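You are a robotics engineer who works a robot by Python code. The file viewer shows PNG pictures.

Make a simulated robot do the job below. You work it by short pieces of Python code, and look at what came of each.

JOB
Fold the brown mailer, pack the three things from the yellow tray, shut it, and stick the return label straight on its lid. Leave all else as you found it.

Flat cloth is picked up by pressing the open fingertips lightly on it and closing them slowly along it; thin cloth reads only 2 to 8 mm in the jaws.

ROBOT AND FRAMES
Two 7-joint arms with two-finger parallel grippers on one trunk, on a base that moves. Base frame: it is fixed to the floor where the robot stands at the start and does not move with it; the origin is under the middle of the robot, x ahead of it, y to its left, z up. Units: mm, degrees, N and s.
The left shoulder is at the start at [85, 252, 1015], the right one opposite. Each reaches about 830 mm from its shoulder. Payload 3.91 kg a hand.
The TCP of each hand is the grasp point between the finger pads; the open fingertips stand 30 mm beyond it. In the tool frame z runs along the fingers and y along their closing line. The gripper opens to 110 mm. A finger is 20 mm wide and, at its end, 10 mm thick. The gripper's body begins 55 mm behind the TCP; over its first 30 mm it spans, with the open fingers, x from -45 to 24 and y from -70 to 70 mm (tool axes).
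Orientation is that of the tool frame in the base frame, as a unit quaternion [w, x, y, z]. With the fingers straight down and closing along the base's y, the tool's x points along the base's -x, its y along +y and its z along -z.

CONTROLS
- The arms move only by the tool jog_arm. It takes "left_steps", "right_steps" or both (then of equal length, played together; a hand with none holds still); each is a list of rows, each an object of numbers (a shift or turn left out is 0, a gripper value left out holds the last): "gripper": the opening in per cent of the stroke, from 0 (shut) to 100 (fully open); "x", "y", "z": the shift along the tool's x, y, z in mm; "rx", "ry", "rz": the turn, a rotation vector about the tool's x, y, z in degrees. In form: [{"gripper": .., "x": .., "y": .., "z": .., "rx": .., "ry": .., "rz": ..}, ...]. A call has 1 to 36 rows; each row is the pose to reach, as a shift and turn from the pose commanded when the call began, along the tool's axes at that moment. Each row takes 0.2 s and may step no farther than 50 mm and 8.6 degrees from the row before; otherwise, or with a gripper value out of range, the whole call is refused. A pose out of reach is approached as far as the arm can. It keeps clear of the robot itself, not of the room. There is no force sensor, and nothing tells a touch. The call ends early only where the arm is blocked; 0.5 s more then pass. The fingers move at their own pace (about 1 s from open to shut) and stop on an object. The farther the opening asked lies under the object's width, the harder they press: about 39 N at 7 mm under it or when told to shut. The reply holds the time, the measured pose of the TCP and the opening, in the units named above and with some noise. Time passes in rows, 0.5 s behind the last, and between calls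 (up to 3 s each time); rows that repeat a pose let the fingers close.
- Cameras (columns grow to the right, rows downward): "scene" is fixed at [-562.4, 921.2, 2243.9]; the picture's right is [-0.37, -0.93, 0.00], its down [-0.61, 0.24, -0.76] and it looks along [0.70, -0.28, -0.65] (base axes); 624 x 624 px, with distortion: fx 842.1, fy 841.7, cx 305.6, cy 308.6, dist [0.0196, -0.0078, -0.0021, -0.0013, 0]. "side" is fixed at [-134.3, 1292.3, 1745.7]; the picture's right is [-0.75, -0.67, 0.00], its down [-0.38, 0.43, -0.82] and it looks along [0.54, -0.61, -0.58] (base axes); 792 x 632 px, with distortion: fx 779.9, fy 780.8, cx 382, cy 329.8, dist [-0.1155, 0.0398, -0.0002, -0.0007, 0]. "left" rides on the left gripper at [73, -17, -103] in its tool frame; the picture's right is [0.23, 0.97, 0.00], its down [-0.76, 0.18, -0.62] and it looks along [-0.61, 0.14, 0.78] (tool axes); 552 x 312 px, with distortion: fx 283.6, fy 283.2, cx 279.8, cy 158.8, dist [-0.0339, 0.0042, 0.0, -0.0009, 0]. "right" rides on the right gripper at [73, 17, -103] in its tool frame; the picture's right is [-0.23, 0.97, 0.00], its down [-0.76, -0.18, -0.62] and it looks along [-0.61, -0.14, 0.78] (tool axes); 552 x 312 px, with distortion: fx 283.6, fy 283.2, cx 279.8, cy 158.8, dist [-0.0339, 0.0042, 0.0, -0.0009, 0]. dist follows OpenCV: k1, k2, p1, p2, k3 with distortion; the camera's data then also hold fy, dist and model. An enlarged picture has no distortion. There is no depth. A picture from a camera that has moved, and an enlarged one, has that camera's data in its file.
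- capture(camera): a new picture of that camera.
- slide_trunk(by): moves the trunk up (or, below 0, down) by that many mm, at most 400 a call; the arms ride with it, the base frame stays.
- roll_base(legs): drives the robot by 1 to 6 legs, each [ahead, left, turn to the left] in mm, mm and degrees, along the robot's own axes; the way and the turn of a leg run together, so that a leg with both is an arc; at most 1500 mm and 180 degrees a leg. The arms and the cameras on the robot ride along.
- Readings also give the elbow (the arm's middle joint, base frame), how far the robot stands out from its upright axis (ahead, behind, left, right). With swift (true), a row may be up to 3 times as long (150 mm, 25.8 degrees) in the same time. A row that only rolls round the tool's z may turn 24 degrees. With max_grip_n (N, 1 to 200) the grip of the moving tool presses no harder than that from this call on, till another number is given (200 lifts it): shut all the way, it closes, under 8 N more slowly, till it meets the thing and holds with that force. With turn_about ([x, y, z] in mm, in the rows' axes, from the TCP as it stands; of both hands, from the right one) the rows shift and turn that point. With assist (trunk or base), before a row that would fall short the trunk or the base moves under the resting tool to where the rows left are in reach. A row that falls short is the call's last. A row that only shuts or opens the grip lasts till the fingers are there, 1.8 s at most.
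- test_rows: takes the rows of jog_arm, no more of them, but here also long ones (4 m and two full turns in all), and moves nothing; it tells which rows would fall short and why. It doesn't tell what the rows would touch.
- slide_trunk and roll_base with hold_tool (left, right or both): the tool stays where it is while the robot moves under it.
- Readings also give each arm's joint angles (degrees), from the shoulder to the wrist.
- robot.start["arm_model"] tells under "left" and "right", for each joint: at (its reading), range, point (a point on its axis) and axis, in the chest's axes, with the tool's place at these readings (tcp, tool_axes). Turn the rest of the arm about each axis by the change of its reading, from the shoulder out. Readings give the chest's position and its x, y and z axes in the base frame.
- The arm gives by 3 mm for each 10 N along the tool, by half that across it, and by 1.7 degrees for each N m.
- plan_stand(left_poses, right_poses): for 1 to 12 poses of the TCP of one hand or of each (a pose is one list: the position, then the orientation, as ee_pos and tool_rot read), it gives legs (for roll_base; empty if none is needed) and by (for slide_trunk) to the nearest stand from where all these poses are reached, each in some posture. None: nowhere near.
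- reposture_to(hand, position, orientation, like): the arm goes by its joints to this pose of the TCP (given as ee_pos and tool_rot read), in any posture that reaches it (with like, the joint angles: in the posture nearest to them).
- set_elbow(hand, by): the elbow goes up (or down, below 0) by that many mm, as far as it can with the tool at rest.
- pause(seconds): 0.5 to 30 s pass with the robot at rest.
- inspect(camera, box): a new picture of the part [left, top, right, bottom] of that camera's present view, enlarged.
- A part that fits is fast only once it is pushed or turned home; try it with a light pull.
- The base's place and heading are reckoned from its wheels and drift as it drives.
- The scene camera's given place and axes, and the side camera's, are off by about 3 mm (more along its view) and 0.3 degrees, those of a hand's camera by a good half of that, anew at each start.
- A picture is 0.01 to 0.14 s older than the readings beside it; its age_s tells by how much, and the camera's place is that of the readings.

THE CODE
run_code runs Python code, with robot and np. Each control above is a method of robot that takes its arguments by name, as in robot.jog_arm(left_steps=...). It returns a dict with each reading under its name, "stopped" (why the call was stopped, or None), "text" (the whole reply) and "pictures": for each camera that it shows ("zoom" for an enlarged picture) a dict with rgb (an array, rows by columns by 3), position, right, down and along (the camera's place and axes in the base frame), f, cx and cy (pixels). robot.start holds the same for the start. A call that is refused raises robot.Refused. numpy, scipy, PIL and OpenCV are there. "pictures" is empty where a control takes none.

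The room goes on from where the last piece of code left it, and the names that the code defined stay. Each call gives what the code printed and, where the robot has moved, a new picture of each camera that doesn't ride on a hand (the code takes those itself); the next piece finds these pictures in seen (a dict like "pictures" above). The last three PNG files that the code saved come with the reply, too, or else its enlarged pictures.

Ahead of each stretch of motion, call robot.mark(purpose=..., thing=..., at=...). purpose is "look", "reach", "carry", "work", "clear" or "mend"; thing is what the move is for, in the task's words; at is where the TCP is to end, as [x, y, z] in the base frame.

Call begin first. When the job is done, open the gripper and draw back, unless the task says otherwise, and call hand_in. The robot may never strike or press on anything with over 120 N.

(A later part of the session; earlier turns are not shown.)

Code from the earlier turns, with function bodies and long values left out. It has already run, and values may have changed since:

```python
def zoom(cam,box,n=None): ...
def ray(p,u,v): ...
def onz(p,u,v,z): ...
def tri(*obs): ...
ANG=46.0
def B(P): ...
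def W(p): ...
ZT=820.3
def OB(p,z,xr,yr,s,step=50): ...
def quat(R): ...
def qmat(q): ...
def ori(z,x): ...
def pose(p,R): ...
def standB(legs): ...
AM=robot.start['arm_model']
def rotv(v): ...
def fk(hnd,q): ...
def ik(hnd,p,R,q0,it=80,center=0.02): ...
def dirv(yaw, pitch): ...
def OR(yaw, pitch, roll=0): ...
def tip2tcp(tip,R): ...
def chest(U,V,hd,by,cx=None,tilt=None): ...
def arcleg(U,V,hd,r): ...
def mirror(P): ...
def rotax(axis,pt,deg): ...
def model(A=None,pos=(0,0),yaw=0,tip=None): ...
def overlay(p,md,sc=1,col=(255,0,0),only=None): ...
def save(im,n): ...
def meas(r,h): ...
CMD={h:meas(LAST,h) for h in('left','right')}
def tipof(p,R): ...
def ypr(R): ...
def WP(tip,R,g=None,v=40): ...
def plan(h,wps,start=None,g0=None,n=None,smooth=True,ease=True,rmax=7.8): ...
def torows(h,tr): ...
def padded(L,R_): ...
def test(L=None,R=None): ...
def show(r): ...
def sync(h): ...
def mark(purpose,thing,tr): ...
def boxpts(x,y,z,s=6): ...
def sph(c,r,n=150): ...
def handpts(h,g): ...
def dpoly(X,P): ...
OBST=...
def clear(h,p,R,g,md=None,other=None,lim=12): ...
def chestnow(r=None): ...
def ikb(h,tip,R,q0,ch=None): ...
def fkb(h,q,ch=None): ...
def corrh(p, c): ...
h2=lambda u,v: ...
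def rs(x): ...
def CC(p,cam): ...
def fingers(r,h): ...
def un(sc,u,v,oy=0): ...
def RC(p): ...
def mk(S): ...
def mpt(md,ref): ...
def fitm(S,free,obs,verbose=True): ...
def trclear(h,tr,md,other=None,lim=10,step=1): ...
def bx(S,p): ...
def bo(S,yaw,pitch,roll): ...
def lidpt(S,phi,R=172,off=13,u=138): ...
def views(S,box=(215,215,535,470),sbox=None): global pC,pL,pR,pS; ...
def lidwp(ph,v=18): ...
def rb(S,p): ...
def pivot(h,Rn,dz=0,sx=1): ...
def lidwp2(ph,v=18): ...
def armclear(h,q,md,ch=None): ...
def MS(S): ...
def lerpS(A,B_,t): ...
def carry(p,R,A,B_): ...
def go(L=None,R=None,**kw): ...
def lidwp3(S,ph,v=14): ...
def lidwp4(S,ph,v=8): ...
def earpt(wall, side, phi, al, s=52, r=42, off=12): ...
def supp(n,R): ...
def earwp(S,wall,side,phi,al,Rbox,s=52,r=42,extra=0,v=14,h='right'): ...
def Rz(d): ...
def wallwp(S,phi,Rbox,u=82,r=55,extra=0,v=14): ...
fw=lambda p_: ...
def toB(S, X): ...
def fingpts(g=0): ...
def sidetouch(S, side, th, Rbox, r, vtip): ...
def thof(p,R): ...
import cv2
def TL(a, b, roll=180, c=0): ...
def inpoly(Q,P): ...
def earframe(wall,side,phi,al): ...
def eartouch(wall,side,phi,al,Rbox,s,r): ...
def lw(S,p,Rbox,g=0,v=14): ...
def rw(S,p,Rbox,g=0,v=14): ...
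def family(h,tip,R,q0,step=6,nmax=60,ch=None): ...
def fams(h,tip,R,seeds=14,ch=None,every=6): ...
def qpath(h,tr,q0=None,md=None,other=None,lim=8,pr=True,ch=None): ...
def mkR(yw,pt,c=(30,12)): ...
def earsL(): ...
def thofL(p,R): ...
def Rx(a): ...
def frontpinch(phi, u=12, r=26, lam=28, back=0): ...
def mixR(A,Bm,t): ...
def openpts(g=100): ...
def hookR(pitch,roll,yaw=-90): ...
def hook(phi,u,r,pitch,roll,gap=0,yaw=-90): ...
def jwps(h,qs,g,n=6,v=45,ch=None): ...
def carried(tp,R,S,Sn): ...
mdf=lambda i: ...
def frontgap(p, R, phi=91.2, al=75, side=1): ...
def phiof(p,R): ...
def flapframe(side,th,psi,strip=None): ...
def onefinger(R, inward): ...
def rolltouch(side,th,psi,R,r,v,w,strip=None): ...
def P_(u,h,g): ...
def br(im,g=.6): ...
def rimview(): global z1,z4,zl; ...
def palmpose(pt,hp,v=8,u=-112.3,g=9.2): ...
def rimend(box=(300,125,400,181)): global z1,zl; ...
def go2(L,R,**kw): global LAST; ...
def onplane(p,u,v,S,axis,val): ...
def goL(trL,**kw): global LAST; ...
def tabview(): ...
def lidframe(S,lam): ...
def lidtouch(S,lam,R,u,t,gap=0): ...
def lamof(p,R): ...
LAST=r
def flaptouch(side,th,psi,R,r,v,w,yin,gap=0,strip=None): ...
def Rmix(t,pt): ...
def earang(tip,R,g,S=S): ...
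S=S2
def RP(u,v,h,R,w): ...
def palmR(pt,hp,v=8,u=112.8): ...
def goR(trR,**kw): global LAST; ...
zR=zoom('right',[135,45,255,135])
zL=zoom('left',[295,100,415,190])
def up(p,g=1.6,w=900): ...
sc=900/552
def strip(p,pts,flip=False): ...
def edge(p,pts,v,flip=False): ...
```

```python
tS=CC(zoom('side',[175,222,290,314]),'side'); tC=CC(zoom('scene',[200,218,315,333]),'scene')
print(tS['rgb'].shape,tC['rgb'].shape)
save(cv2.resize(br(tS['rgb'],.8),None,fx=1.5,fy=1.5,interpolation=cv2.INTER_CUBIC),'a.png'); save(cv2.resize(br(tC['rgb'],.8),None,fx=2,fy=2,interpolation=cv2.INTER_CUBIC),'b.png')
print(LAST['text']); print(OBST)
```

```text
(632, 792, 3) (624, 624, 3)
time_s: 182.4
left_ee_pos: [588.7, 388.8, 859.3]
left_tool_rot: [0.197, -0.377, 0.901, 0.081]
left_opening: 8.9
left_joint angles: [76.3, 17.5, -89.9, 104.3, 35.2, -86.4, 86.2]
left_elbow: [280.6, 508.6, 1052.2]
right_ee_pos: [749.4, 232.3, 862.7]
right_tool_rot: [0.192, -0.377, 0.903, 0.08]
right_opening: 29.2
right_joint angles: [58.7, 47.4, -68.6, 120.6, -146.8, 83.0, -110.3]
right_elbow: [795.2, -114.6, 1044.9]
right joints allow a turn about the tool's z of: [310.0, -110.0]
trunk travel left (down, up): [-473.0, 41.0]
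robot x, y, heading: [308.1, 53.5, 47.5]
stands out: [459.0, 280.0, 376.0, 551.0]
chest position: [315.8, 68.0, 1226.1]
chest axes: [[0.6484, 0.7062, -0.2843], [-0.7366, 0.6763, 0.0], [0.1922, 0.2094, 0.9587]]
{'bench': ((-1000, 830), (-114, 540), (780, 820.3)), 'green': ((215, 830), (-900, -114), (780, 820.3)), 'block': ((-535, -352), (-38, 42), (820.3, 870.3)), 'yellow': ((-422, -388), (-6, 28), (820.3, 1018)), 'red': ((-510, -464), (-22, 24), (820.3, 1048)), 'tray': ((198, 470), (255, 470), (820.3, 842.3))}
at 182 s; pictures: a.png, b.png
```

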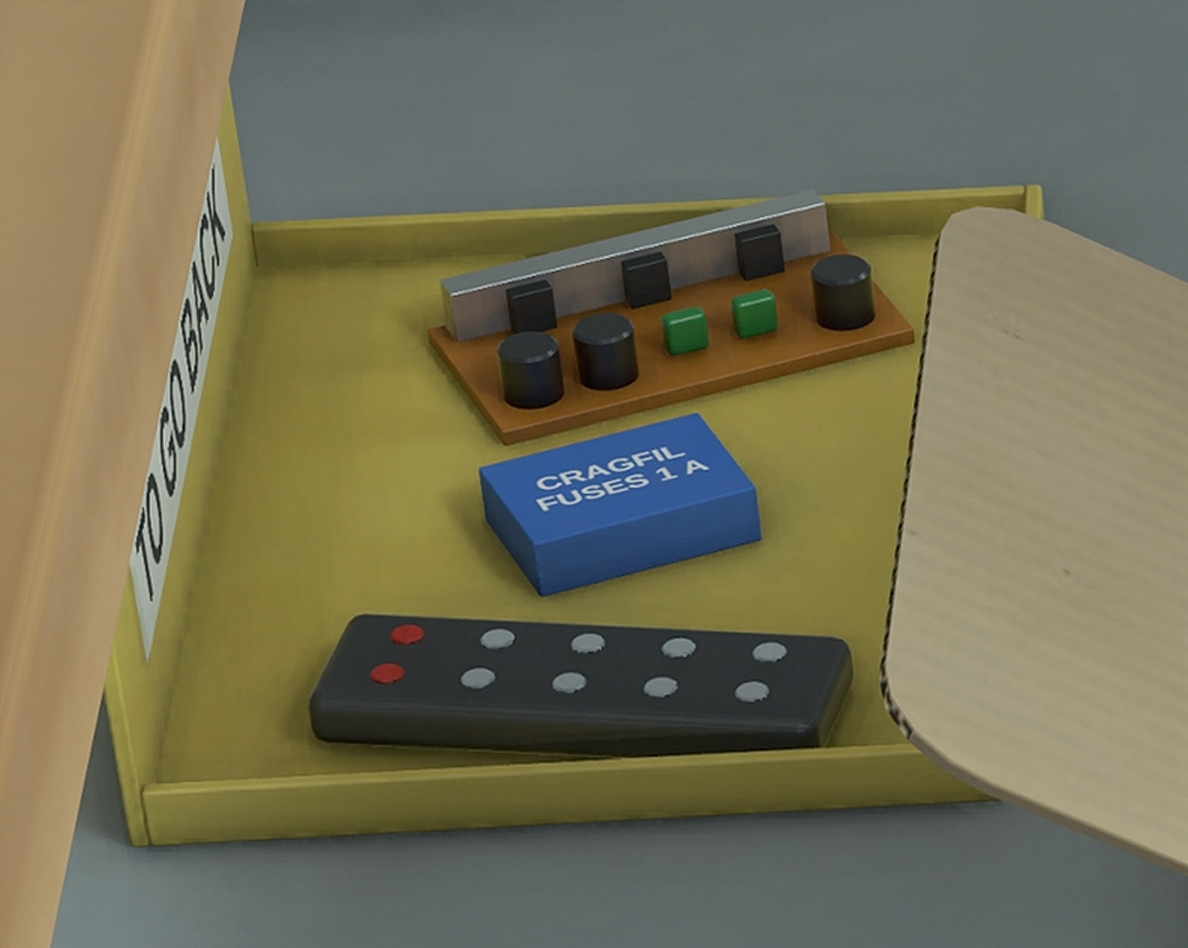

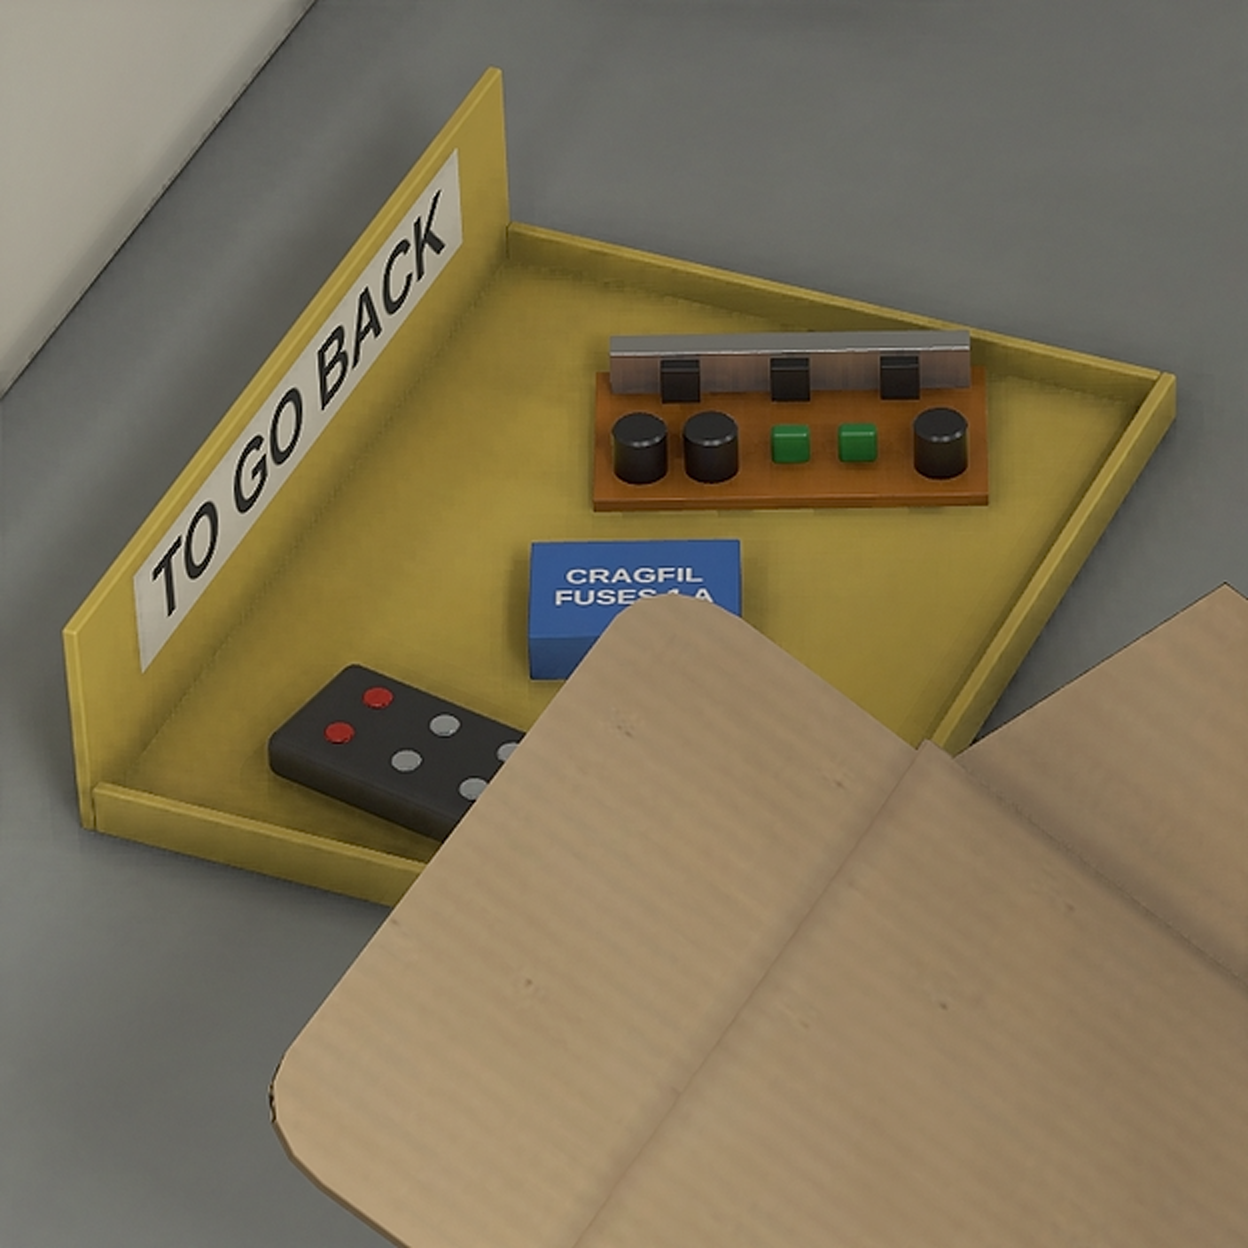

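```python
def TT(a,b):
    o1,d1=ray(tS,*un(1.5,*a)); o2,d2=ray(tC,*un(2,*b))
    A=np.stack([d1,-d2],1); t=np.linalg.lstsq(A,o2-o1,rcond=None)[0]; P1=o1+t[0]*d1; P2=o2+t[1]*d2
    return (B((P1+P2)/2)-[0,0,ZT]).round(1),round(np.linalg.norm(P1-P2),1)
def onh(p,sc,uv,h):
    o,d=ray(p,*un(sc,*uv)); t=(ZT+h-o[2])/d[2]; return (B(o+t*d)-[0,0,ZT]).round(1)
pts={'pcb back-left top':((504,433),(594,499)),'pcb front-left top':((913,331),(988,494)),'pcb back-right top':((428,331),(596,374)),
'sink back-left top':((452,293),(611,354)),'sink front-left top':((824,205),(970,348)),'sink back-right top':((441,281),(611,338)),'sink front-right':((812,192),(969,331)),
'cap1':((529,347),(639,428)),'cap3':((842,269),(940,423)),
'fuse back-right top':((479,468),(531,544)),'fuse front-right top':((697,413),(740,540)),'fuse back-left top':((536,545),(528,638)),'fuse back-left bot':((542,596),(531,679)),
'red1':((407,634),(377,697)),'red2':((387,673),(339,732)),'g1':((497,638),(445,724)),'g2':((478,678),(406,760)),
'tray back-left bot':((134,845),(84,828)),'tray front-right top':((1040,186),(1174,376)),'tray back-right rim':((254,226),(511,225)),'tray back-left rim':((145,790),(96,789))}
for k,(a,b) in pts.items(): print(k,TT(a,b))
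```

```text
pcb back-left top (array([349.9, 377. ,   8.3]), np.float64(1.2))
pcb front-left top (array([390.2, 286. ,   8. ]), np.float64(0.7))
pcb back-right top (array([397.7, 398.7,   8.7]), np.float64(0.6))
sink back-left top (array([390.9, 390.8,  22.2]), np.float64(0.4))
sink front-left top (array([429.9, 307.7,  20.5]), np.float64(0.6))
sink back-right top (array([397.8, 394. ,  21.6]), np.float64(0.3))
sink front-right (array([436.7, 310.9,  20.4]), np.float64(0.5))
cap1 (array([365.4, 371.1,  21.7]), np.float64(1.0))
cap3 (array([396. , 301.5,  21.9]), np.float64(0.8))
fuse back-right top (array([314.9, 377.8,  19.4]), np.float64(0.5))
fuse front-right top (array([337.6, 331. ,  18.2]), np.float64(0.2))
fuse back-left top (array([280. , 362.2,  19.7]), np.float64(0.8))
fuse back-left bot (array([281.1, 362.5,   5.8]), np.float64(0.8))
red1 (array([246.2, 387. ,  18.7]), np.float64(0.8))
red2 (array([230.6, 389.7,  18.6]), np.float64(0.9))
g1 (array([243.5, 367.4,  18.3]), np.float64(0.7))
g2 (array([227.1, 370. ,  18.5]), np.float64(0.9))
tray back-left bot (array([192.1, 440.9,   2. ]), np.float64(0.5))
tray front-right top (array([445.9, 257.9,  14.7]), np.float64(0.3))
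tray back-right rim (array([441.3, 443.1,  14.5]), np.float64(0.5))
tray back-left rim (array([192.3, 436.7,  15.4]), np.float64(0.4))
at 182 s; pictures: none, as the robot has not moved
```

```python
btn=[[(407,634),(497,638),(588,643),(679,647),(769,651)],[(387,673),(478,678),(569,682),(660,687),(752,691)]]
Bt=np.array([[onh(tS,1.5,uv,18.5) for uv in row] for row in btn]); print(Bt.mean((0,1)),Bt[:,0].mean(0)-Bt[:,-1].mean(0))
for uv in[(352,614),(853,637),(820,722),(309,700)]: print(onh(tS,1.5,uv,17))
print('fuse',[onh(tS,1.5,uv,19.3) for uv in[(479,468),(697,413),(755,486),(536,545)]])
print('pcb',[onh(tS,1.5,uv,8.3) for uv in[(504,433),(913,331),(428,331)]],[onh(tC,2,uv,8.3) for uv in[(594,499),(988,494),(596,374),(985,368)]])
def ibox(c,yaw,L,Wd,h0,h1,name):
    R=Rz(yaw); o={}
    for h,s in((h0,'b'),(h1,'t')): o[name+s]=np.array([R@np.array([x*Wd/2,y*L/2,0])+[c[0],c[1],ZT+h] for x,y in((-1,-1),(1,-1),(1,1),(-1,1))])
    return o
IT={'remote':dict(c=(231.5,349.5),yaw=-9.7,L=112,Wd=38,h0=4,h1=18),'fuse':dict(c=(309,346.6),yaw=25,L=52,Wd=38,h0=4,h1=19.3),'pcb':dict(c=(394,342.3),yaw=24.3,L=100,Wd=52.5,h0=4,h1=8.3)}
md={}
for k,v in IT.items(): md.update(ibox(name='x'+k,**v))
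save(overlay(tS,md,1.5),'a.png'); save(overlay(tC,md,2),'b.png')
```

```text
[231.26 348.64  18.5 ] [13.35 78.9   0.  ]
[257.7 400.   17. ]
[239.5 290.4  17. ]
[205.3 295.5  17. ]
[222.8 405.4  17. ]
fuse [array([314.7, 377.6,  19.3]), array([335.5, 330.7,  19.3]), array([301.9, 315.4,  19.3]), array([280. , 361.9,  19.3])]
pcb [array([349. , 376.5,   8.3]), array([389. , 285.7,   8.3]), array([397.9, 398.6,   8.3])] [array([350.6, 377.6,   8.3]), array([390.2, 286.2,   8.3]), array([398.5, 399.2,   8.3]), array([438.7, 307.6,   8.3])]
at 182 s; pictures: a.png, b.png
```

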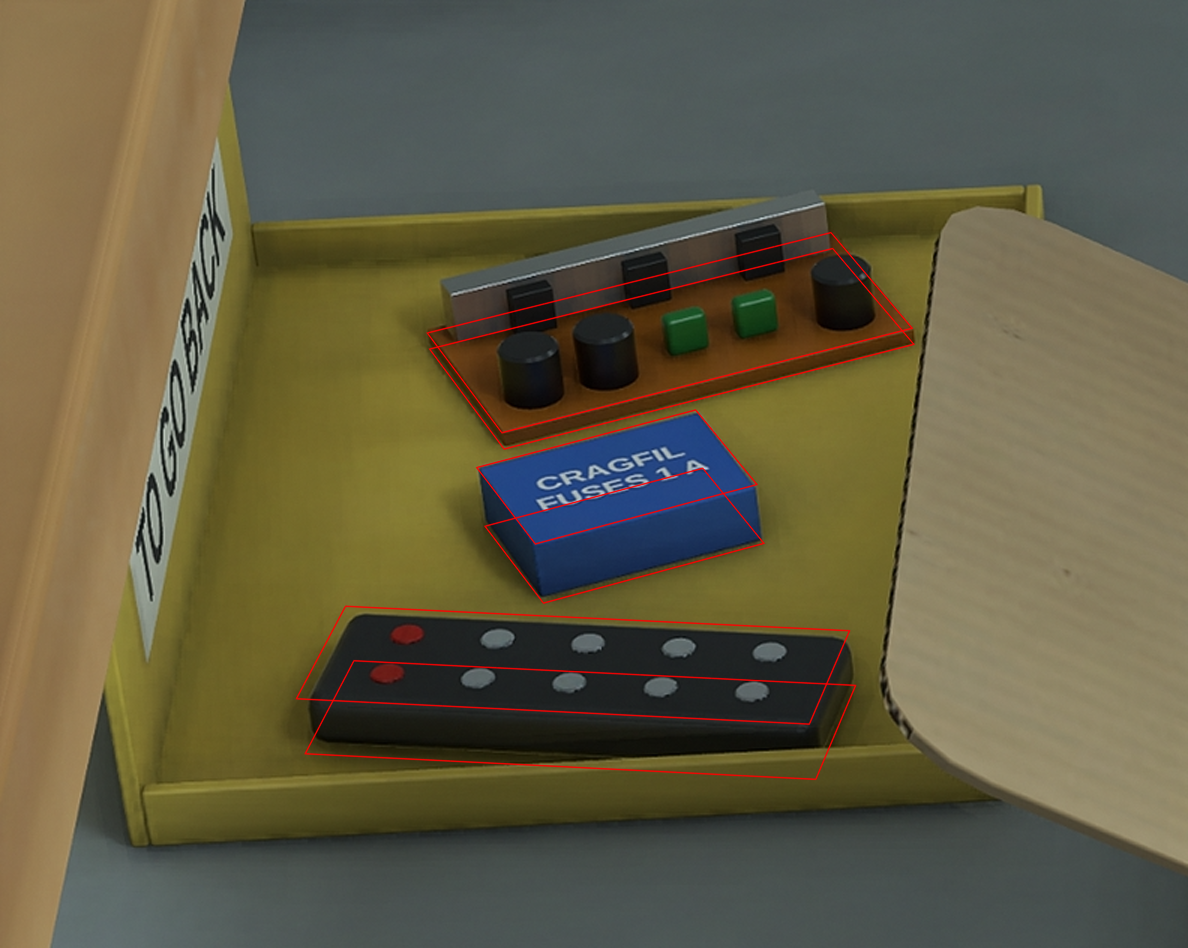

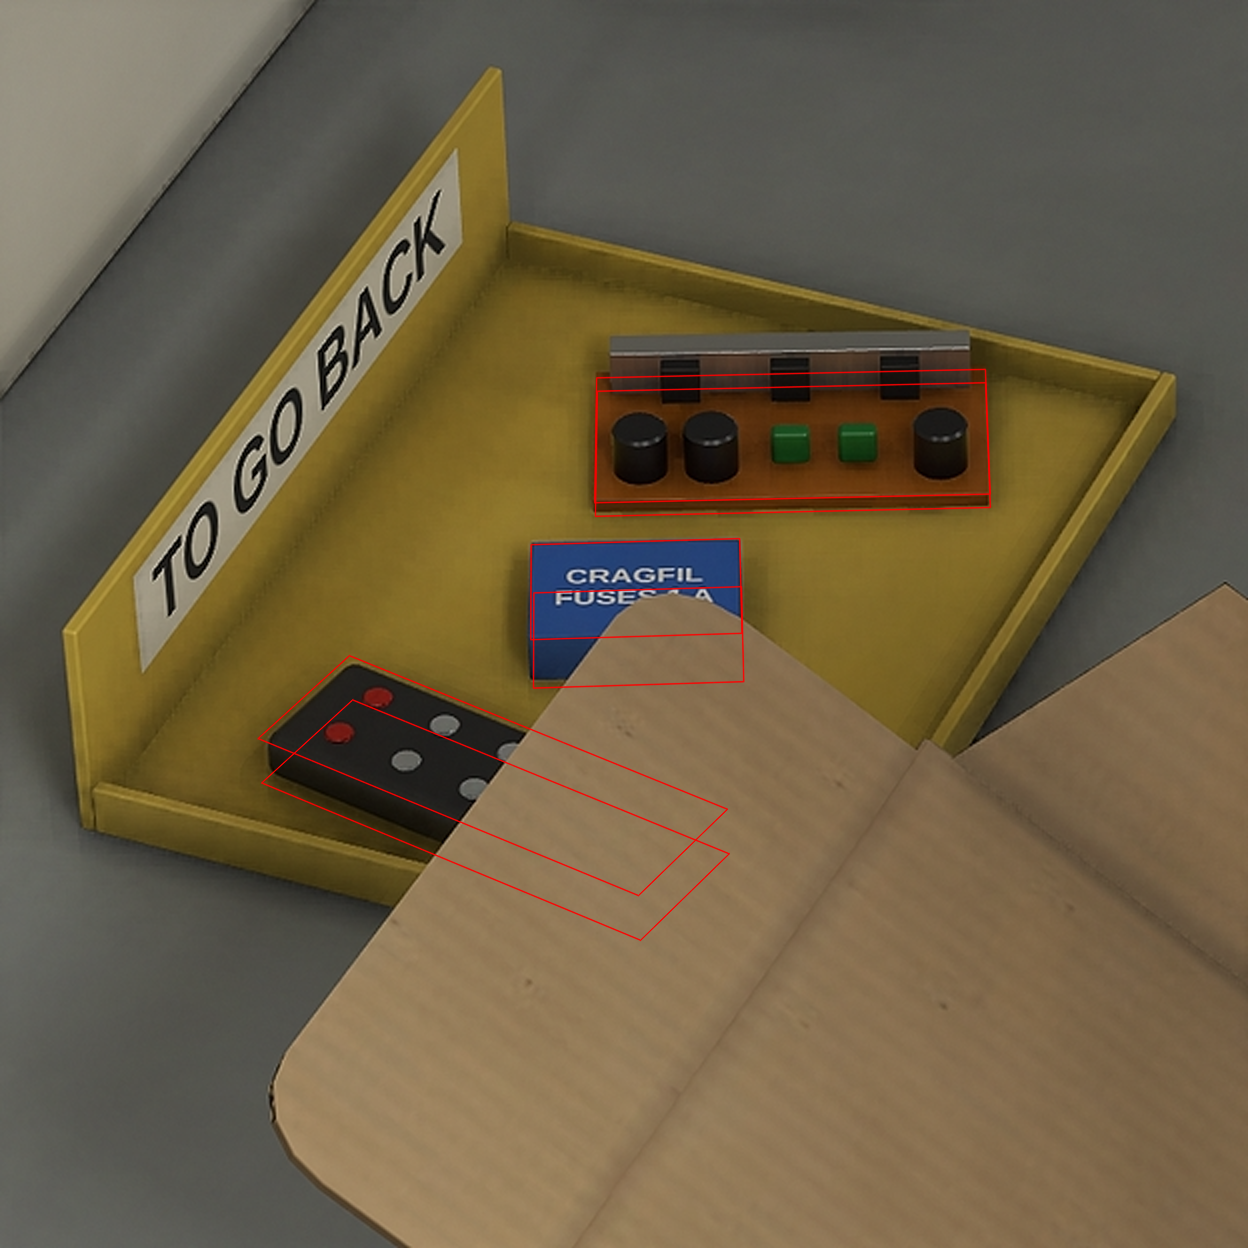

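```python
IT={'remote':dict(c=(231.3,348.6),yaw=-9.6,L=110,Wd=36,h0=5,h1=18),'fuse':dict(c=(308.3,346.5),yaw=25,L=52,Wd=38,h0=5,h1=19.3),'pcb':dict(c=(394,342.3),yaw=24.3,L=100,Wd=52.5,h0=5,h1=8.3)}
print(robot.start['text'][:1500])
z1=CC(zoom('side',[420,300,792,632]),'side'); z2=CC(zoom('scene',[300,300,624,624]),'scene')
save(cv2.resize(br(z1['rgb'],.65),None,fx=1.4,fy=1.4,interpolation=cv2.INTER_CUBIC),'a.png'); save(cv2.resize(br(z2['rgb'],.65),None,fx=1.6,fy=1.6,interpolation=cv2.INTER_CUBIC),'b.png')
```

```text
time_s: 0.0
left_ee_pos: [415.7, 430.3, 994.8]
left_tool_rot: [0.0, -0.001, 1.0, 0.001]
left_opening: 110.0
left_joint angles: [23.5, 111.7, 27.2, 111.0, 115.2, -95.4, 29.6]
left_elbow: [135.5, 557.2, 1144.1]
right_ee_pos: [531.8, -9.6, 1000.8]
right_tool_rot: [0.0, 0.0, 1.0, 0.0]
right_opening: 110.1
right_joint angles: [130.6, 6.8, -66.2, 77.0, -89.8, 115.0, -108.5]
right_elbow: [415.9, -264.3, 1058.0]
trunk travel left (down, up): [-275.0, 239.0]
robot x, y, heading: [1.5, -3.6, -0.1]
stands out: [579.0, 319.0, 633.0, 339.0]
chest position: [67.7, -1.0, 1026.8]
chest axes: [[0.82, 0.0, -0.5723], [0.0, 1.0, 0.0], [0.5723, 0.0, 0.82]]
at 182 s; pictures: a.png, b.png
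```

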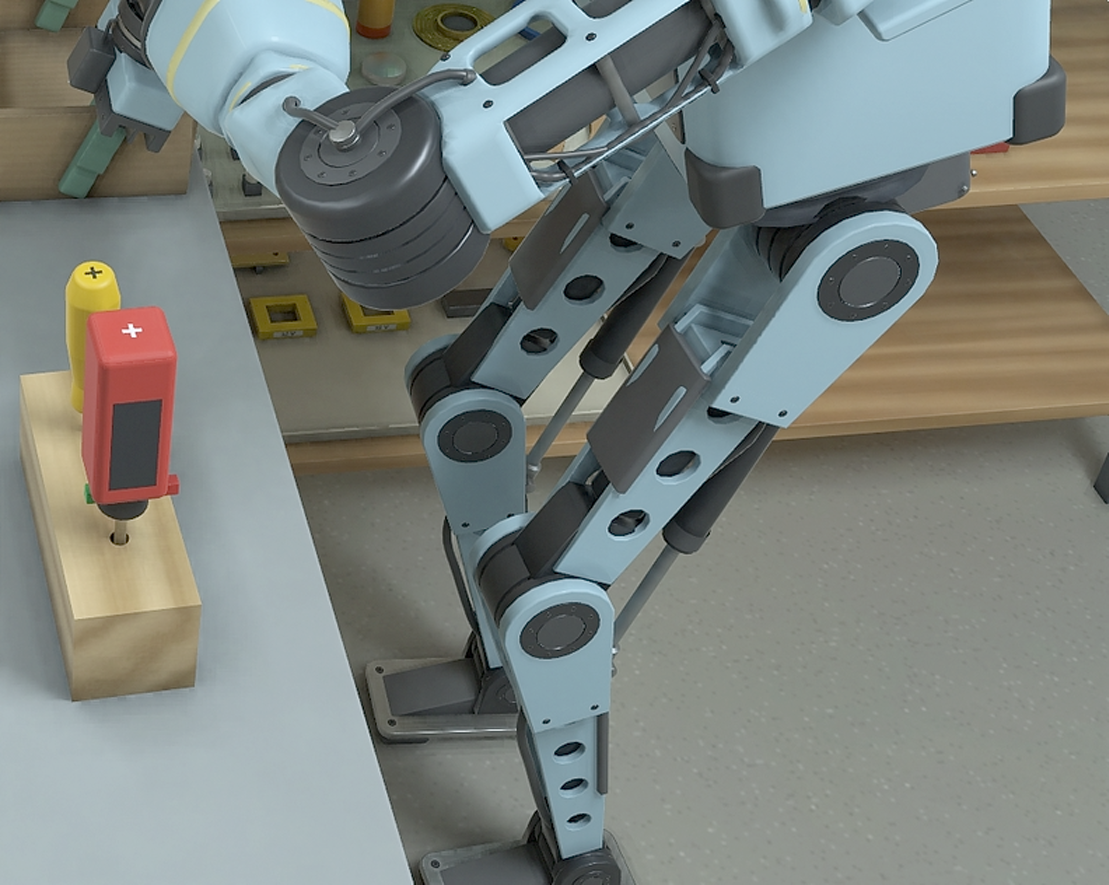

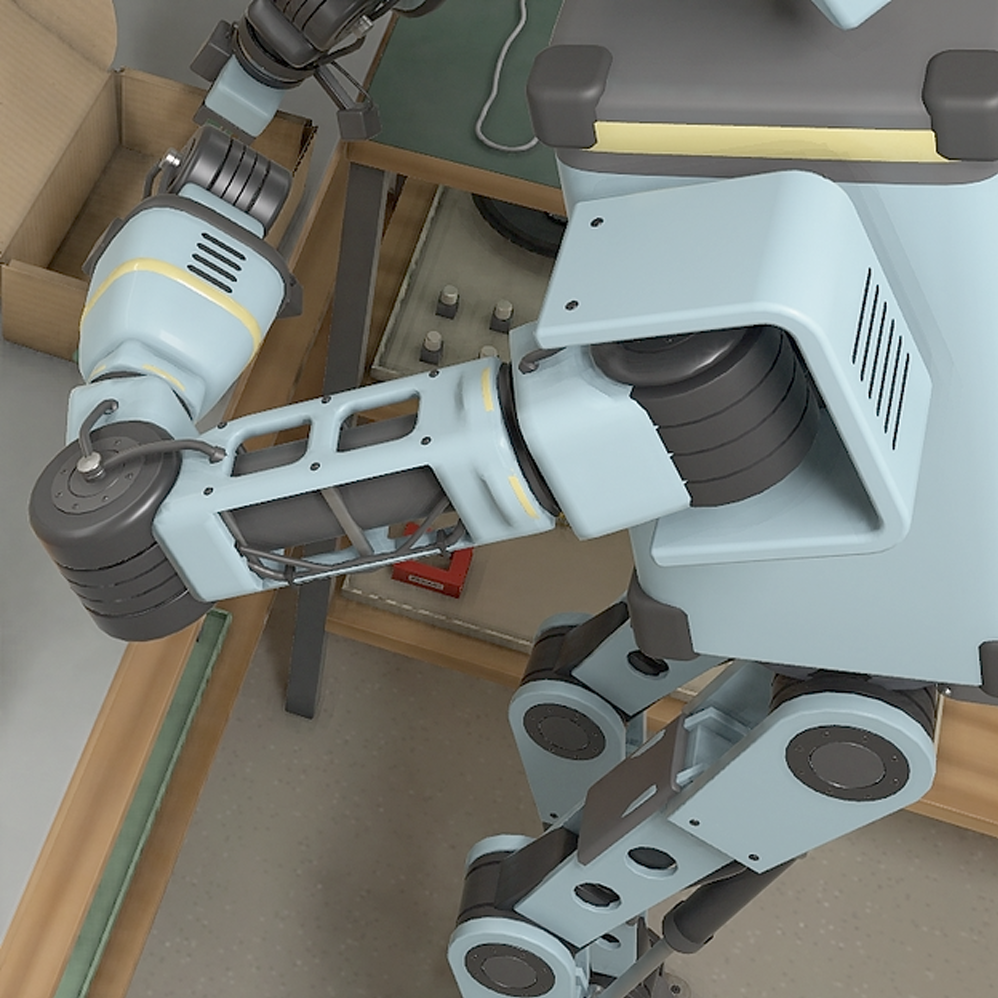

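```python
def T2(a,b):
    X,e=tri((z1,*un(1.4,*a)),(z2,*un(1.6,*b))); return B(X).round(),e
print('L knee',T2((560,631),(520,970)),'R knee',T2((474,436),(563,731)),'L hip',T2((868,279),(847,763)))
print('chest low front-left corner',T2((712,222),(660,655)))
for uv in[(367,664),(378,740),(421,858),(632,880)]: print('foot',B(onz(z1,*un(1.4,*uv),15)).round())
print('leg foot of green bench',B(onz(z2,*un(1.6,287,711),0)).round(),B(onz(z2,*un(1.6,312,718),0)).round())
print('base',B([308.1,53.5,0]).round())
for z in(150,250,350,450): print(z,[B(onz(z2,*un(1.6,*uv),z)).round() for uv in[(262,640),(100,990),(228,612)]])
```

```text
L knee (array([-209., -410.,  435.]), [0.7, 0.7]) R knee (array([  -3., -392.,  452.]), [0.6, 0.6]) L hip (array([-210., -576.,  803.]), [1.2, 1.2])
chest low front-left corner (array([-219., -446.,  867.]), [4.6, 4.6])
foot [  96. -362.   15.]
foot [   1. -352.   15.]
foot [-135. -363.   15.]
foot [-174. -559.   15.]
leg foot of green bench [ 238. -114.    0.] [ 240. -140.    0.]
base [ -64. -462.    0.]
150 [array([204., -89., 150.]), array([-196.,  -73.,  150.]), array([223., -48., 150.])]
250 [array([ 133., -106.,  250.]), array([-248.,  -91.,  250.]), array([150., -67., 250.])]
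350 [array([  61., -123.,  350.]), array([-300., -108.,  350.]), array([ 78., -86., 350.])]
450 [array([ -10., -140.,  450.]), array([-353., -126.,  450.]), array([   6., -105.,  450.])]
at 182 s; pictures: none, as the robot has not moved
```

```python
lC=CC(zoom('scene',[238,155,312,229]),'scene'); lS=CC(zoom('side',[175,160,255,224]),'side')
bC=CC(zoom('scene',[0,290,200,550]),'scene')
save(cv2.resize(br(lC['rgb'],.7),None,fx=1.5,fy=1.5,interpolation=cv2.INTER_CUBIC),'a.png'); save(cv2.resize(br(lS['rgb'],.7),None,fx=1.3,fy=1.3,interpolation=cv2.INTER_CUBIC),'b.png')
save(cv2.resize(bC['rgb'],None,fx=2,fy=2,interpolation=cv2.INTER_CUBIC),'c.png')
print(AM['right']['rg'],AM['left']['rg'])
```

```text
[[ -66.  170.]
 [ -23.  147.]
 [-147.  147.]
 [   2.  144.]
 [-164.  164.]
 [-115.  115.]
 [-172.  172.]] [[ -66.  170.]
 [ -23.  147.]
 [-147.  147.]
 [   2.  144.]
 [-164.  164.]
 [-115.  115.]
 [-172.  172.]]
at 182 s; pictures: a.png, b.png, c.png
```

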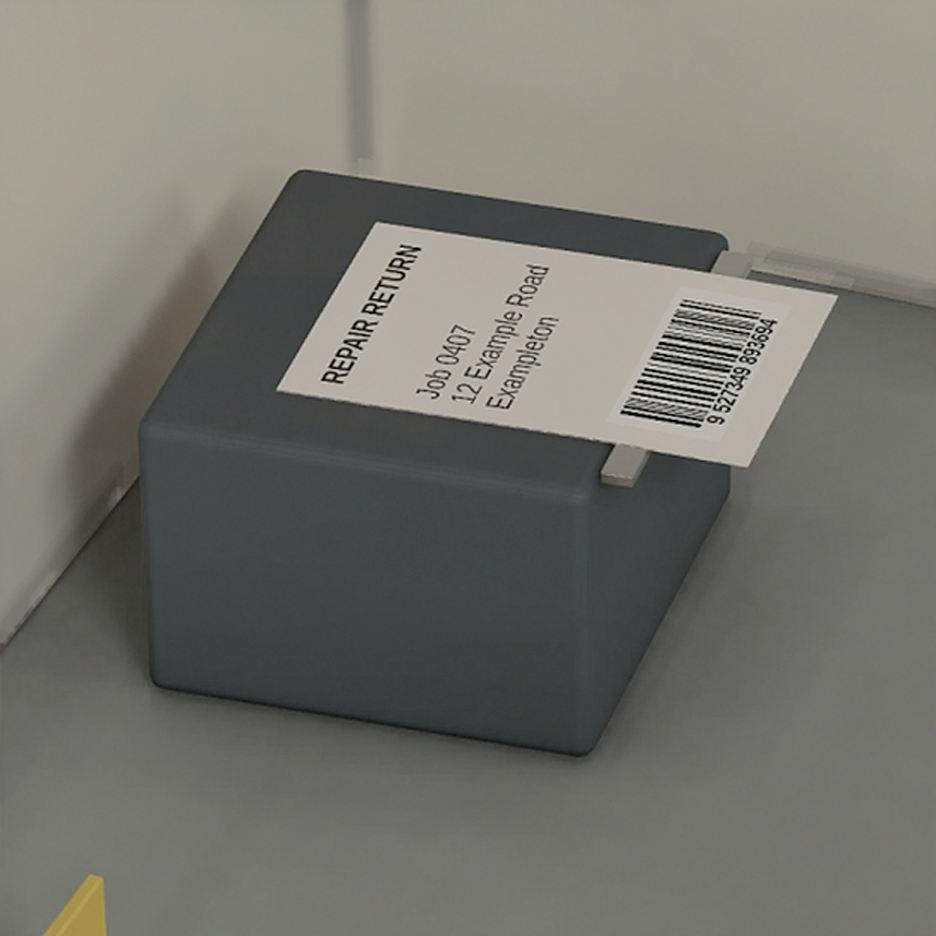

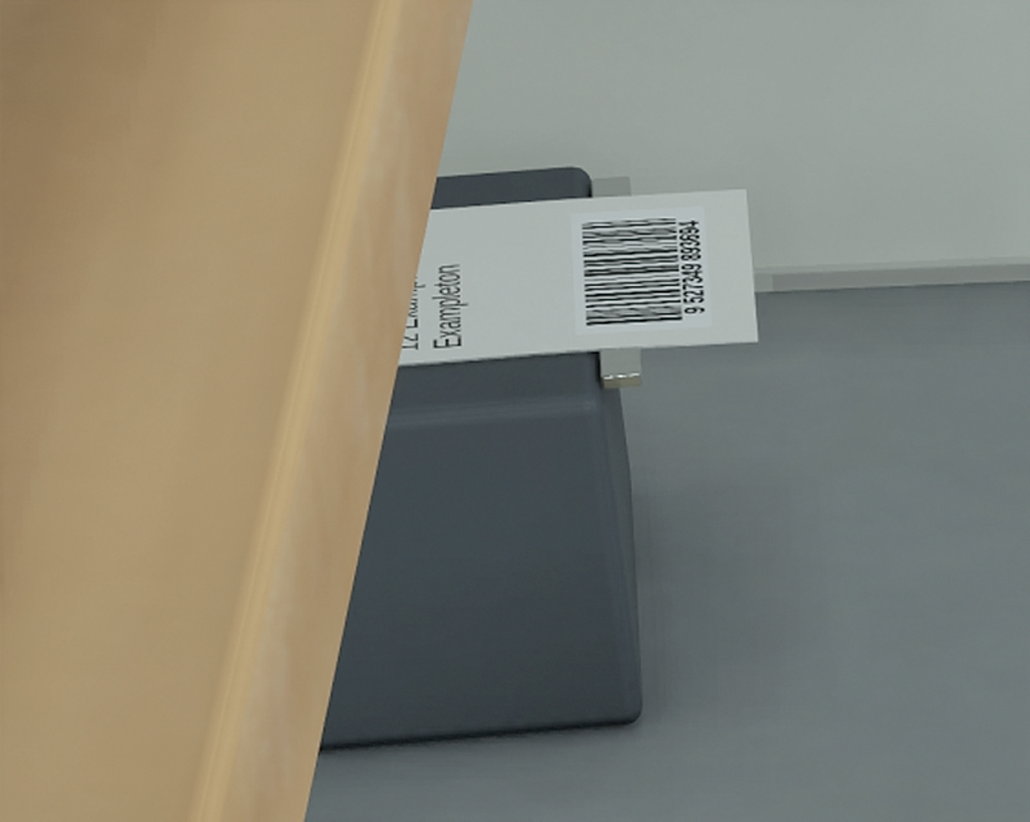

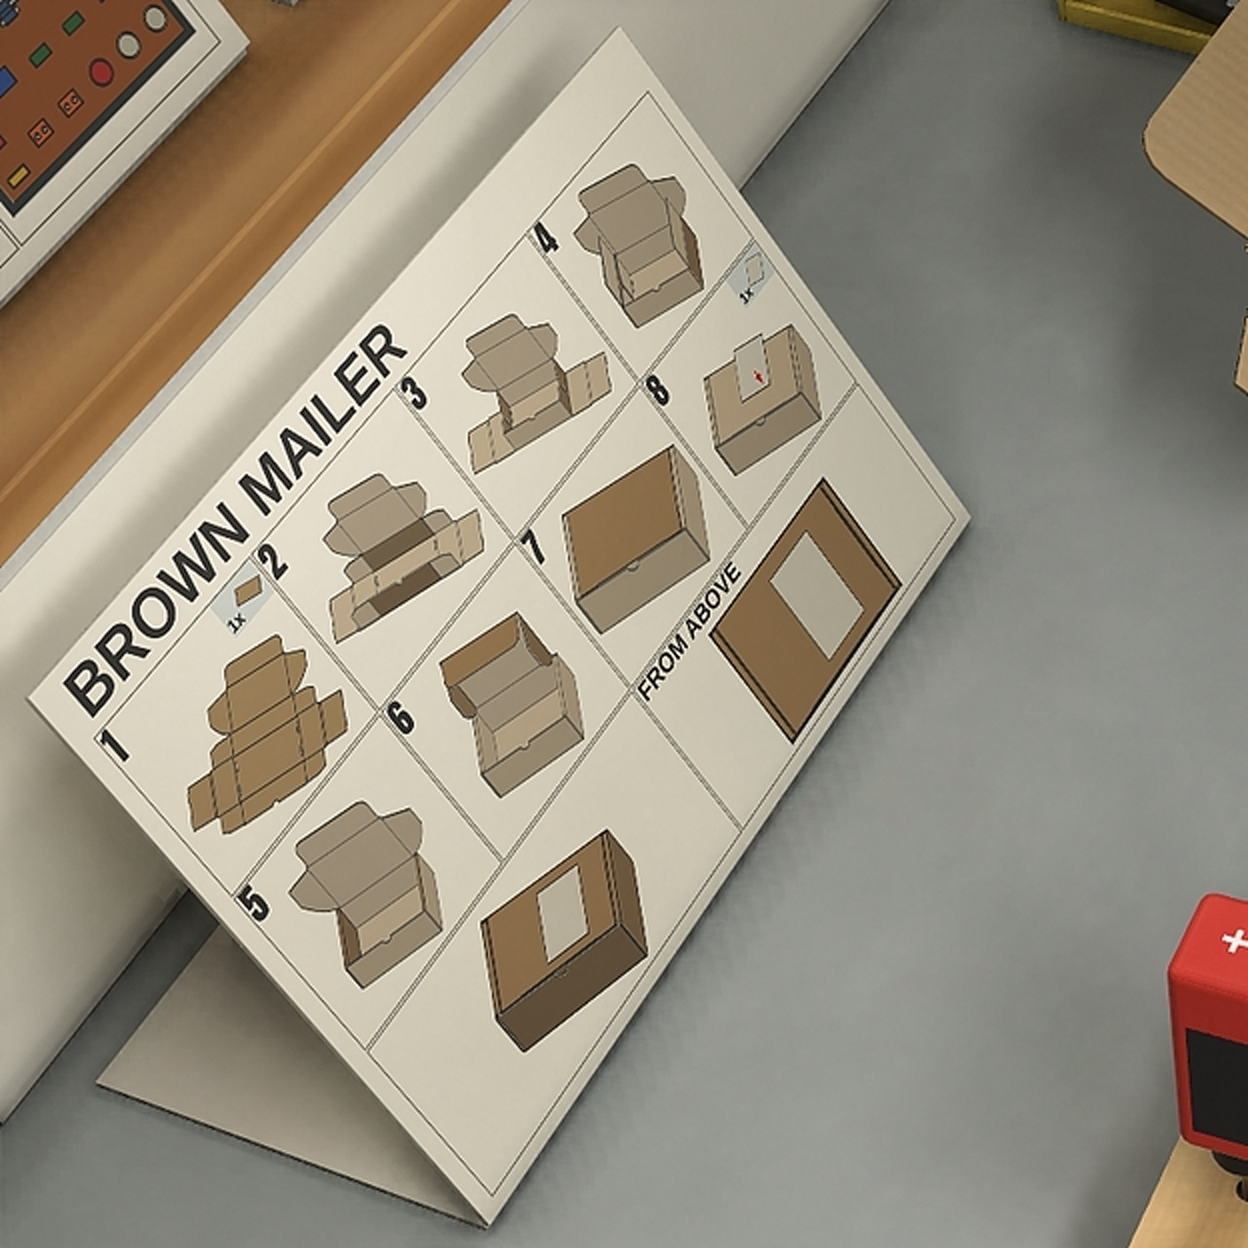

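```python
def T3(a,b):
    X,e=tri((lC,*un(1.5,*a)),(lS,*un(1.3,*b))); return (B(X)-[0,0,ZT]).round(1),e
print('front-left',T3((748,467),(758,342)),'front-right',T3((838,295),(746,189)))
print('bar left end front top',T3((632,478),(641,376)),'bar right front',T3((752,254),(629,177)))
print('disp bottom front-left',T3((588,754),(638,722)))
for h in(74,76): print(h,[onh(lC,1.5,uv,h) for uv in[(748,467),(838,295),(376,222),(276,391)]])
b2=CC(zoom('scene',[125,380,185,455]),'scene')
im=cv2.resize(b2['rgb'],None,fx=1.6,fy=1.6,interpolation=cv2.INTER_CUBIC); save(im,'a.png')
src=np.float32([[709,634],[824,478],[902,583],[794,743]]); dst=np.float32([[100,100],[100+232*3,100],[100+232*3,100+160*3],[100,100+160*3]])
big=cv2.resize(bC['rgb'],None,fx=2,fy=2,interpolation=cv2.INTER_CUBIC)
save(cv2.warpPerspective(big,cv2.getPerspectiveTransform(src,dst),(900,680)),'b.png')
```

```text
front-left (array([632.4, 368.6,  74.8]), [0.1, 0.1]) front-right (array([708. , 377.1,  75.5]), [0.1, 0.1])
bar left end front top (array([617.1, 391. ,  75.3]), [0.3, 0.3]) bar right front (array([716.7, 402.6,  75.5]), [0.3, 0.3])
disp bottom front-left (array([608.4, 399.6,   1.9]), [0.4, 0.4])
74 [array([633.7, 369.2,  74. ]), array([710.3, 378.1,  74. ]), array([698.7, 492.5,  74. ]), array([622. , 483.7,  74. ])]
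76 [array([630.9, 368. ,  76. ]), array([707.4, 376.9,  76. ]), array([695.8, 491.2,  76. ]), array([619.1, 482.3,  76. ])]
at 182 s; pictures: a.png, b.png
```

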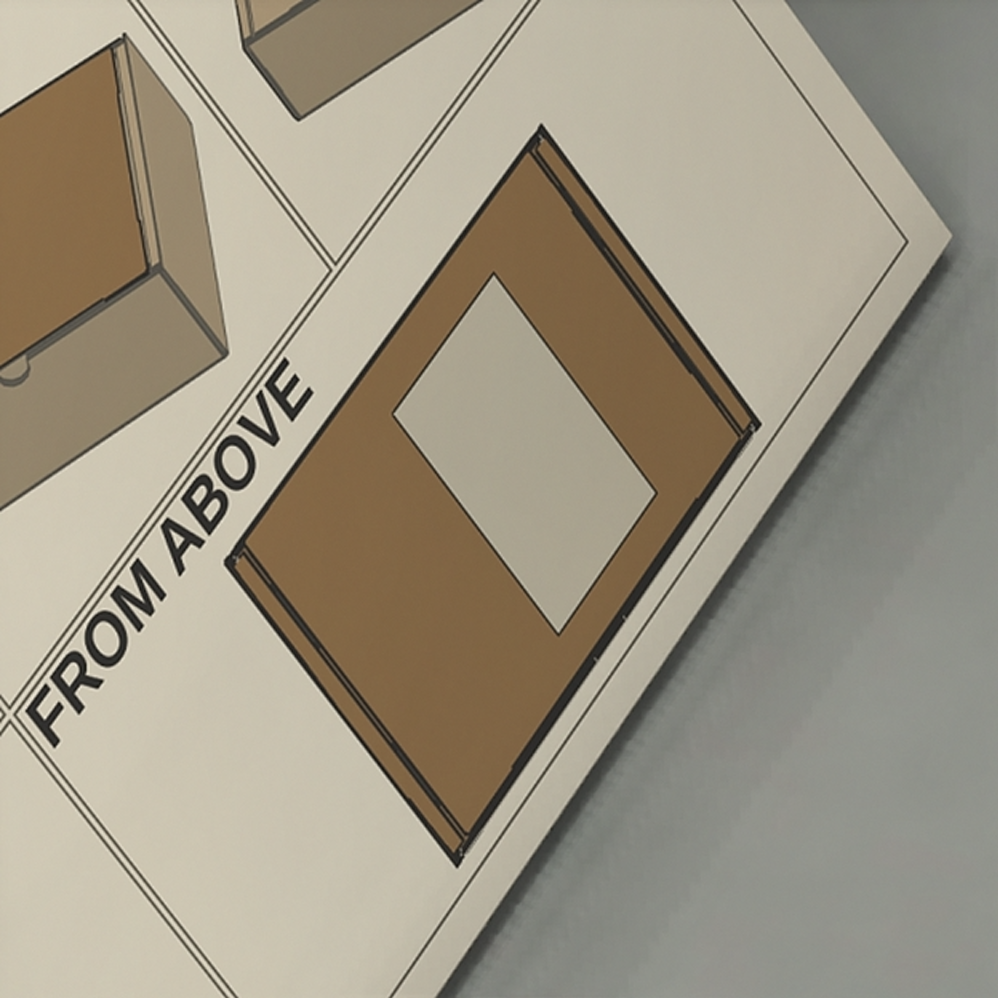

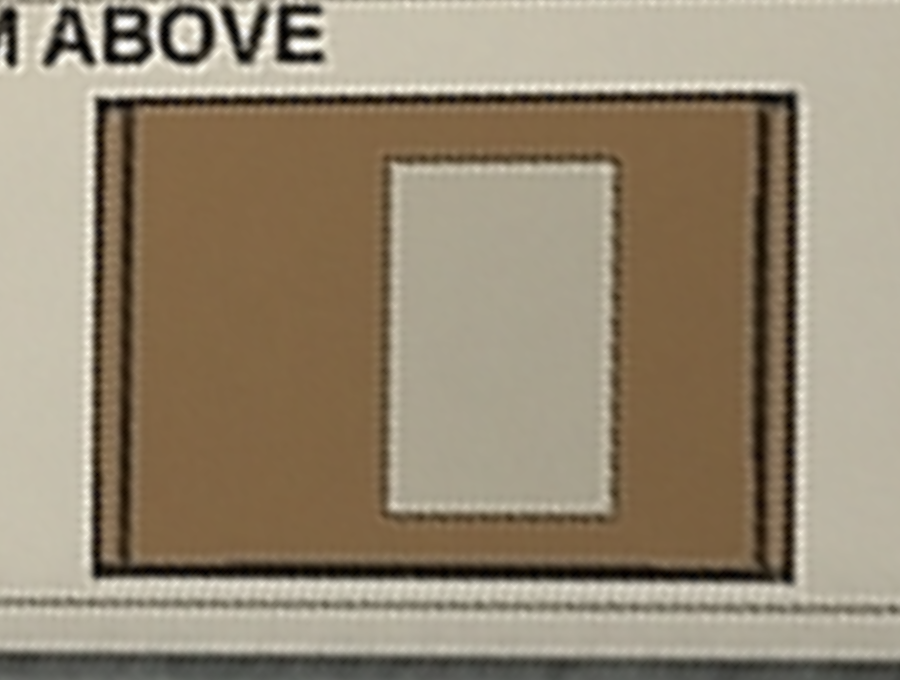

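```python
def basenow(r=None):
    x,y,h=(r or LAST)['robot x, y, heading']; p=B([x,y,0]); return p[0],p[1],ANG-h
def chat(U,V,hd,r=None):
    u0,v0,h0=basenow(r); c,Rc=chestnow(r); Rr=Rz(-(hd-h0)); return Rr@(c-[u0,v0,0])+[U,V,0],Rr@Rc
print(basenow())
ch2=chat(-15,-315,-10)
for h in('left','right'): print(h,fkb(h,LAST[h+'_joint angles'],ch2)[2][1].round())
qR=np.array(LAST['right_joint angles'],float); qL=np.array(LAST['left_joint angles'],float)
S3=dict(S,V=S['V']+35)
def chk(h,name,tip,R,q0,ch=ch2):
    q,e,el=ikb(h,tip,R,q0,ch); _,_,pts=fkb(h,q,ch); print(name,np.round(tip),q.round(),'err',round(e,1),'elb',(pts[3]-[0,0,ZT]).round(),'d',round(np.linalg.norm(pts[5]-pts[1]))); return q
for k,v in IT.items(): chk('right',k,(v['c'][0],v['c'][1],7),OR(-v['yaw'],80,180),qR)
for u in(-63,-5,55): chk('right','place',bx(S3,(u,18,6)),OR(0,80,180),qR)
for yw,pt,ro in((20,5,90),(20,5,-90),(30,5,90),(30,5,-90),(10,10,90),(10,10,-90)): chk('right','label %d %d'%(yw,ro),(668,390,75),OR(yw,pt,ro),qR)
```

```text
(np.float64(-64.31385243356002), np.float64(-462.4526038414929), -1.5)
left [-273. -325. 1220.]
right [ 223. -238. 1220.]
remote [231. 349.   7.] [  90.   40.  -94.   63. -103.   65. -133.] err 0.0 elb [366.  54. 322.] d 576
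fuse [308. 346.   7.] [  89.   48.  -92.   59.  -92.   61. -172.] err 38.8 elb [406.  32. 324.] d 586
pcb [394. 342.   7.] [  84.   52.  -84.   52.  -91.   63. -172.] err 84.2 elb [427.  14. 317.] d 602
place [-44.  32.   6.] [  93.   17. -110.  115. -122.   79.  -64.] err 0.0 elb [237.  85. 315.] d 395
place [14. 31.  6.] [  90.   28. -109.  123. -126.   81.  -67.] err 0.0 elb [301.  73. 306.] d 358
place [74. 31.  6.] [  85.   40. -105.  130. -131.   82.  -74.] err 0.0 elb [370.  43. 294.] d 326
label 20 90 [668 390  75] [  85.   46. -147.   37. -164.   45.  -70.] err 254.7 elb [410.  16. 289.] d 627
label 20 -90 [668 390  75] [ 62.  54. -76.  23. -94. -28. -76.] err 0.0 elb [444. -36. 251.] d 639
label 30 90 [668 390  75] [  88.   47. -147.   38. -164.   43.  -86.] err 173.7 elb [412.  20. 301.] d 625
label 30 -90 [668 390  75] [  48.   48.  -23.   33.  -92.  -18. -119.] err 0.0 elb [434. -54. 217.] d 631
label 10 90 [668 390  75] [  65.   50.  -71.    8. -142.  -32. -172.] err 156.0 elb [426. -18. 251.] d 643
label 10 -90 [668 390  75] [  68.   49. -102.    6. -114.  -35.  -36.] err 7.8 elb [422. -18. 245.] d 642
at 182 s; pictures: none, as the robot has not moved
```

```python
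STAND=(0,-295,-8); ch2=chat(*STAND)
def ride(p,R,t,st=None):   # pose after fraction t of the base move
    st=st or STAND; u0,v0,h0=basenow(); U,V,hd=np.array([u0,v0,h0])+t*(np.array(st)-[u0,v0,h0]); Rr=Rz(-(hd-h0)); return Rr@(np.array(p,float)-[u0,v0,0])+[U,V,0],Rr@R
def unride(p,R,st=None):
    st=st or STAND; u0,v0,h0=basenow(); Rr=Rz(st[2]-h0); return Rr@(np.array(p,float)-[st[0],st[1],0])+[u0,v0,0],Rr@R
S3=dict(S,V=S['V']+45,U=S['U']+.5)
pl,Rl=CMD['left']; tl=tipof(pl,Rl)
trL=plan('left',[WP(tl+[.5,45,-1],Rl,0,13)])
trL+=[(trL[-1][0],Rl,24),(trL[-1][0]+[0,0,1.5],Rl,26)]
Rp=OR(-24.3,80,0)
def yawR(yaw,pitch,spin):   # tool pitched toward 'yaw', spun about its own axis
    return OR(yaw,pitch,spin)
pr,Rr_=unride((330,230,150),OR(-20,80,-80)); print(pr,ypr(Rr_))
wR=[rw(S,(112.8,8,55),OR(0,72,180),30,20),rw(S,(113,6,100),OR(0,78,180),40,24),WP((190,0,135),OR(-6,80,-145),50,30),WP(pr,Rr_,56,30)]
trR=plan('right',wR)
qR1=qpath('right',trR,md=mk(S3),other=trL)
qL1=qpath('left',trL,md=mk(S3),other=trR)
r=test(trL,trR)
```

```text
[323.    21.82 150.  ] (np.float64(-13.499999999999998), np.float64(79.99999999999999), np.float64(-80.0))
0 [129. -16.  23.] [  60.   47.  -68.  121. -144.   84. -111.]  [ 404. -239. 1049.] {} {}
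1 [129. -16.  42.] [  62.   47.  -66.  121. -139.   88. -112.]  [ 403. -231. 1056.] {} {}
2 [129. -16.  62.] [  65.   47.  -65.  121. -133.   91. -113.]  [ 401. -222. 1065.] {} {}
3 [129. -17.  86.] [  68.   46.  -63.  121. -127.   95. -114.]  [ 399. -213. 1074.] {} {}
4 [130. -18. 104.] [  69.   46.  -61.  120. -123.   98. -112.]  [ 397. -206. 1081.] {} {}
5 [140. -14. 116.] [  70.   47.  -58.  120. -120.  100. -107.]  [ 401. -208. 1084.] {} {}
6 [158.  -9. 125.] [  69.   49.  -55.  119. -118.  100. -103.]  [ 411. -215. 1090.] {} {}
7 [179.  -3. 132.] [  69.   51.  -53.  118. -116.   99.  -99.]  [ 421. -223. 1095.] {} {}
8 [196.   1. 136.] [  68.   53.  -51.  117. -115.   99.  -95.]  [ 429. -230. 1099.] {} {}
9 [212.   5. 139.] [  67.   54.  -49.  116. -114.   99.  -90.]  [ 435. -238. 1102.] {} {}
10 [229.   8. 142.] [  67.   56.  -47.  114. -113.   98.  -86.]  [ 442. -245. 1105.] {} {}
11 [245.  11. 145.] [  66.   58.  -45.  113. -112.   98.  -81.]  [ 448. -252. 1108.] {} {}
12 [262.  14. 147.] [  65.   59.  -44.  112. -111.   97.  -77.]  [ 454. -259. 1111.] {} {}
13 [279.  17. 148.] [  64.   61.  -42.  110. -110.   96.  -72.]  [ 459. -266. 1115.] {} {}
14 [297.  19. 149.] [  63.   62.  -41.  109. -110.   95.  -68.]  [ 464. -273. 1118.] {} {}
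15 [314.  21. 150.] [  62.   64.  -39.  107. -109.   94.  -63.]  [ 469. -280. 1122.] {} {}
16 [323.  22. 150.] [  62.   64.  -39.  106. -108.   94.  -61.]  [ 471. -283. 1123.] {} {}
0 [-95.  -8.  12.] [ 76.  17. -90. 103.  36. -86.  86.]  [-400. -153. 1057.] {'fing-bench': 7, 'fing-base': 4, 'fing-efL': 2, 'fing-oL': 0, 'fing-iL': 1, 'body-f': 4, 'body-efL': 6, 'body-oL': 6, 'body-iL': 7} {}
1 [-95.   3.  11.] [ 77.  17. -89. 101.  36. -85.  84.]  [-397. -151. 1059.] {'fing-bench': 7, 'fing-base': 4, 'fing-efL': 2, 'fing-oL': 0, 'fing-iL': 1, 'body-f': 5, 'body-efL': 3, 'body-oL': 3, 'body-iL': 2} {}
2 [-95.  14.  11.] [ 77.  17. -89.  99.  37. -83.  83.]  [-395. -150. 1061.] {'fing-bench': 7, 'fing-base': 4, 'fing-ebL': 7, 'fing-efL': 2, 'fing-oL': 0, 'fing-iL': 1, 'body-efL': 3, 'body-oL': 3, 'body-iL': 0} {}
3 [-95.  26.  11.] [ 78.  16. -89.  97.  37. -82.  81.]  [-392. -148. 1063.] {'fing-bench': 7, 'fing-base': 4, 'fing-ebL': 2, 'fing-efL': 2, 'fing-oL': 0, 'fing-iL': 1, 'body-efL': 2, 'body-oL': 3, 'body-iL': 1} {}
4 [-95.  31.  11.] [ 78.  16. -88.  95.  38. -82.  81.]  [-391. -147. 1064.] {'fing-bench': 7, 'fing-base': 4, 'fing-ebL': 2, 'fing-efL': 2, 'fing-oL': 0, 'fing-iL': 1, 'body-efL': 1, 'body-oL': 3, 'body-iL': 1} {}
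5 [-95.  31.  11.] [ 78.  16. -88.  95.  38. -82.  81.]  [-391. -147. 1064.] {'fing-bench': 7, 'fing-base': 4, 'body-efL': 1, 'body-oL': 3, 'body-iL': 1} {}
6 [-95.  31.  12.] [ 78.  16. -88.  96.  38. -82.  81.]  [-391. -146. 1065.] {'fing-bench': 8, 'fing-base': 5, 'body-efL': 3, 'body-oL': 3, 'body-iL': 1} {}
every row is in reach
at 182 s; pictures: scene, side
```

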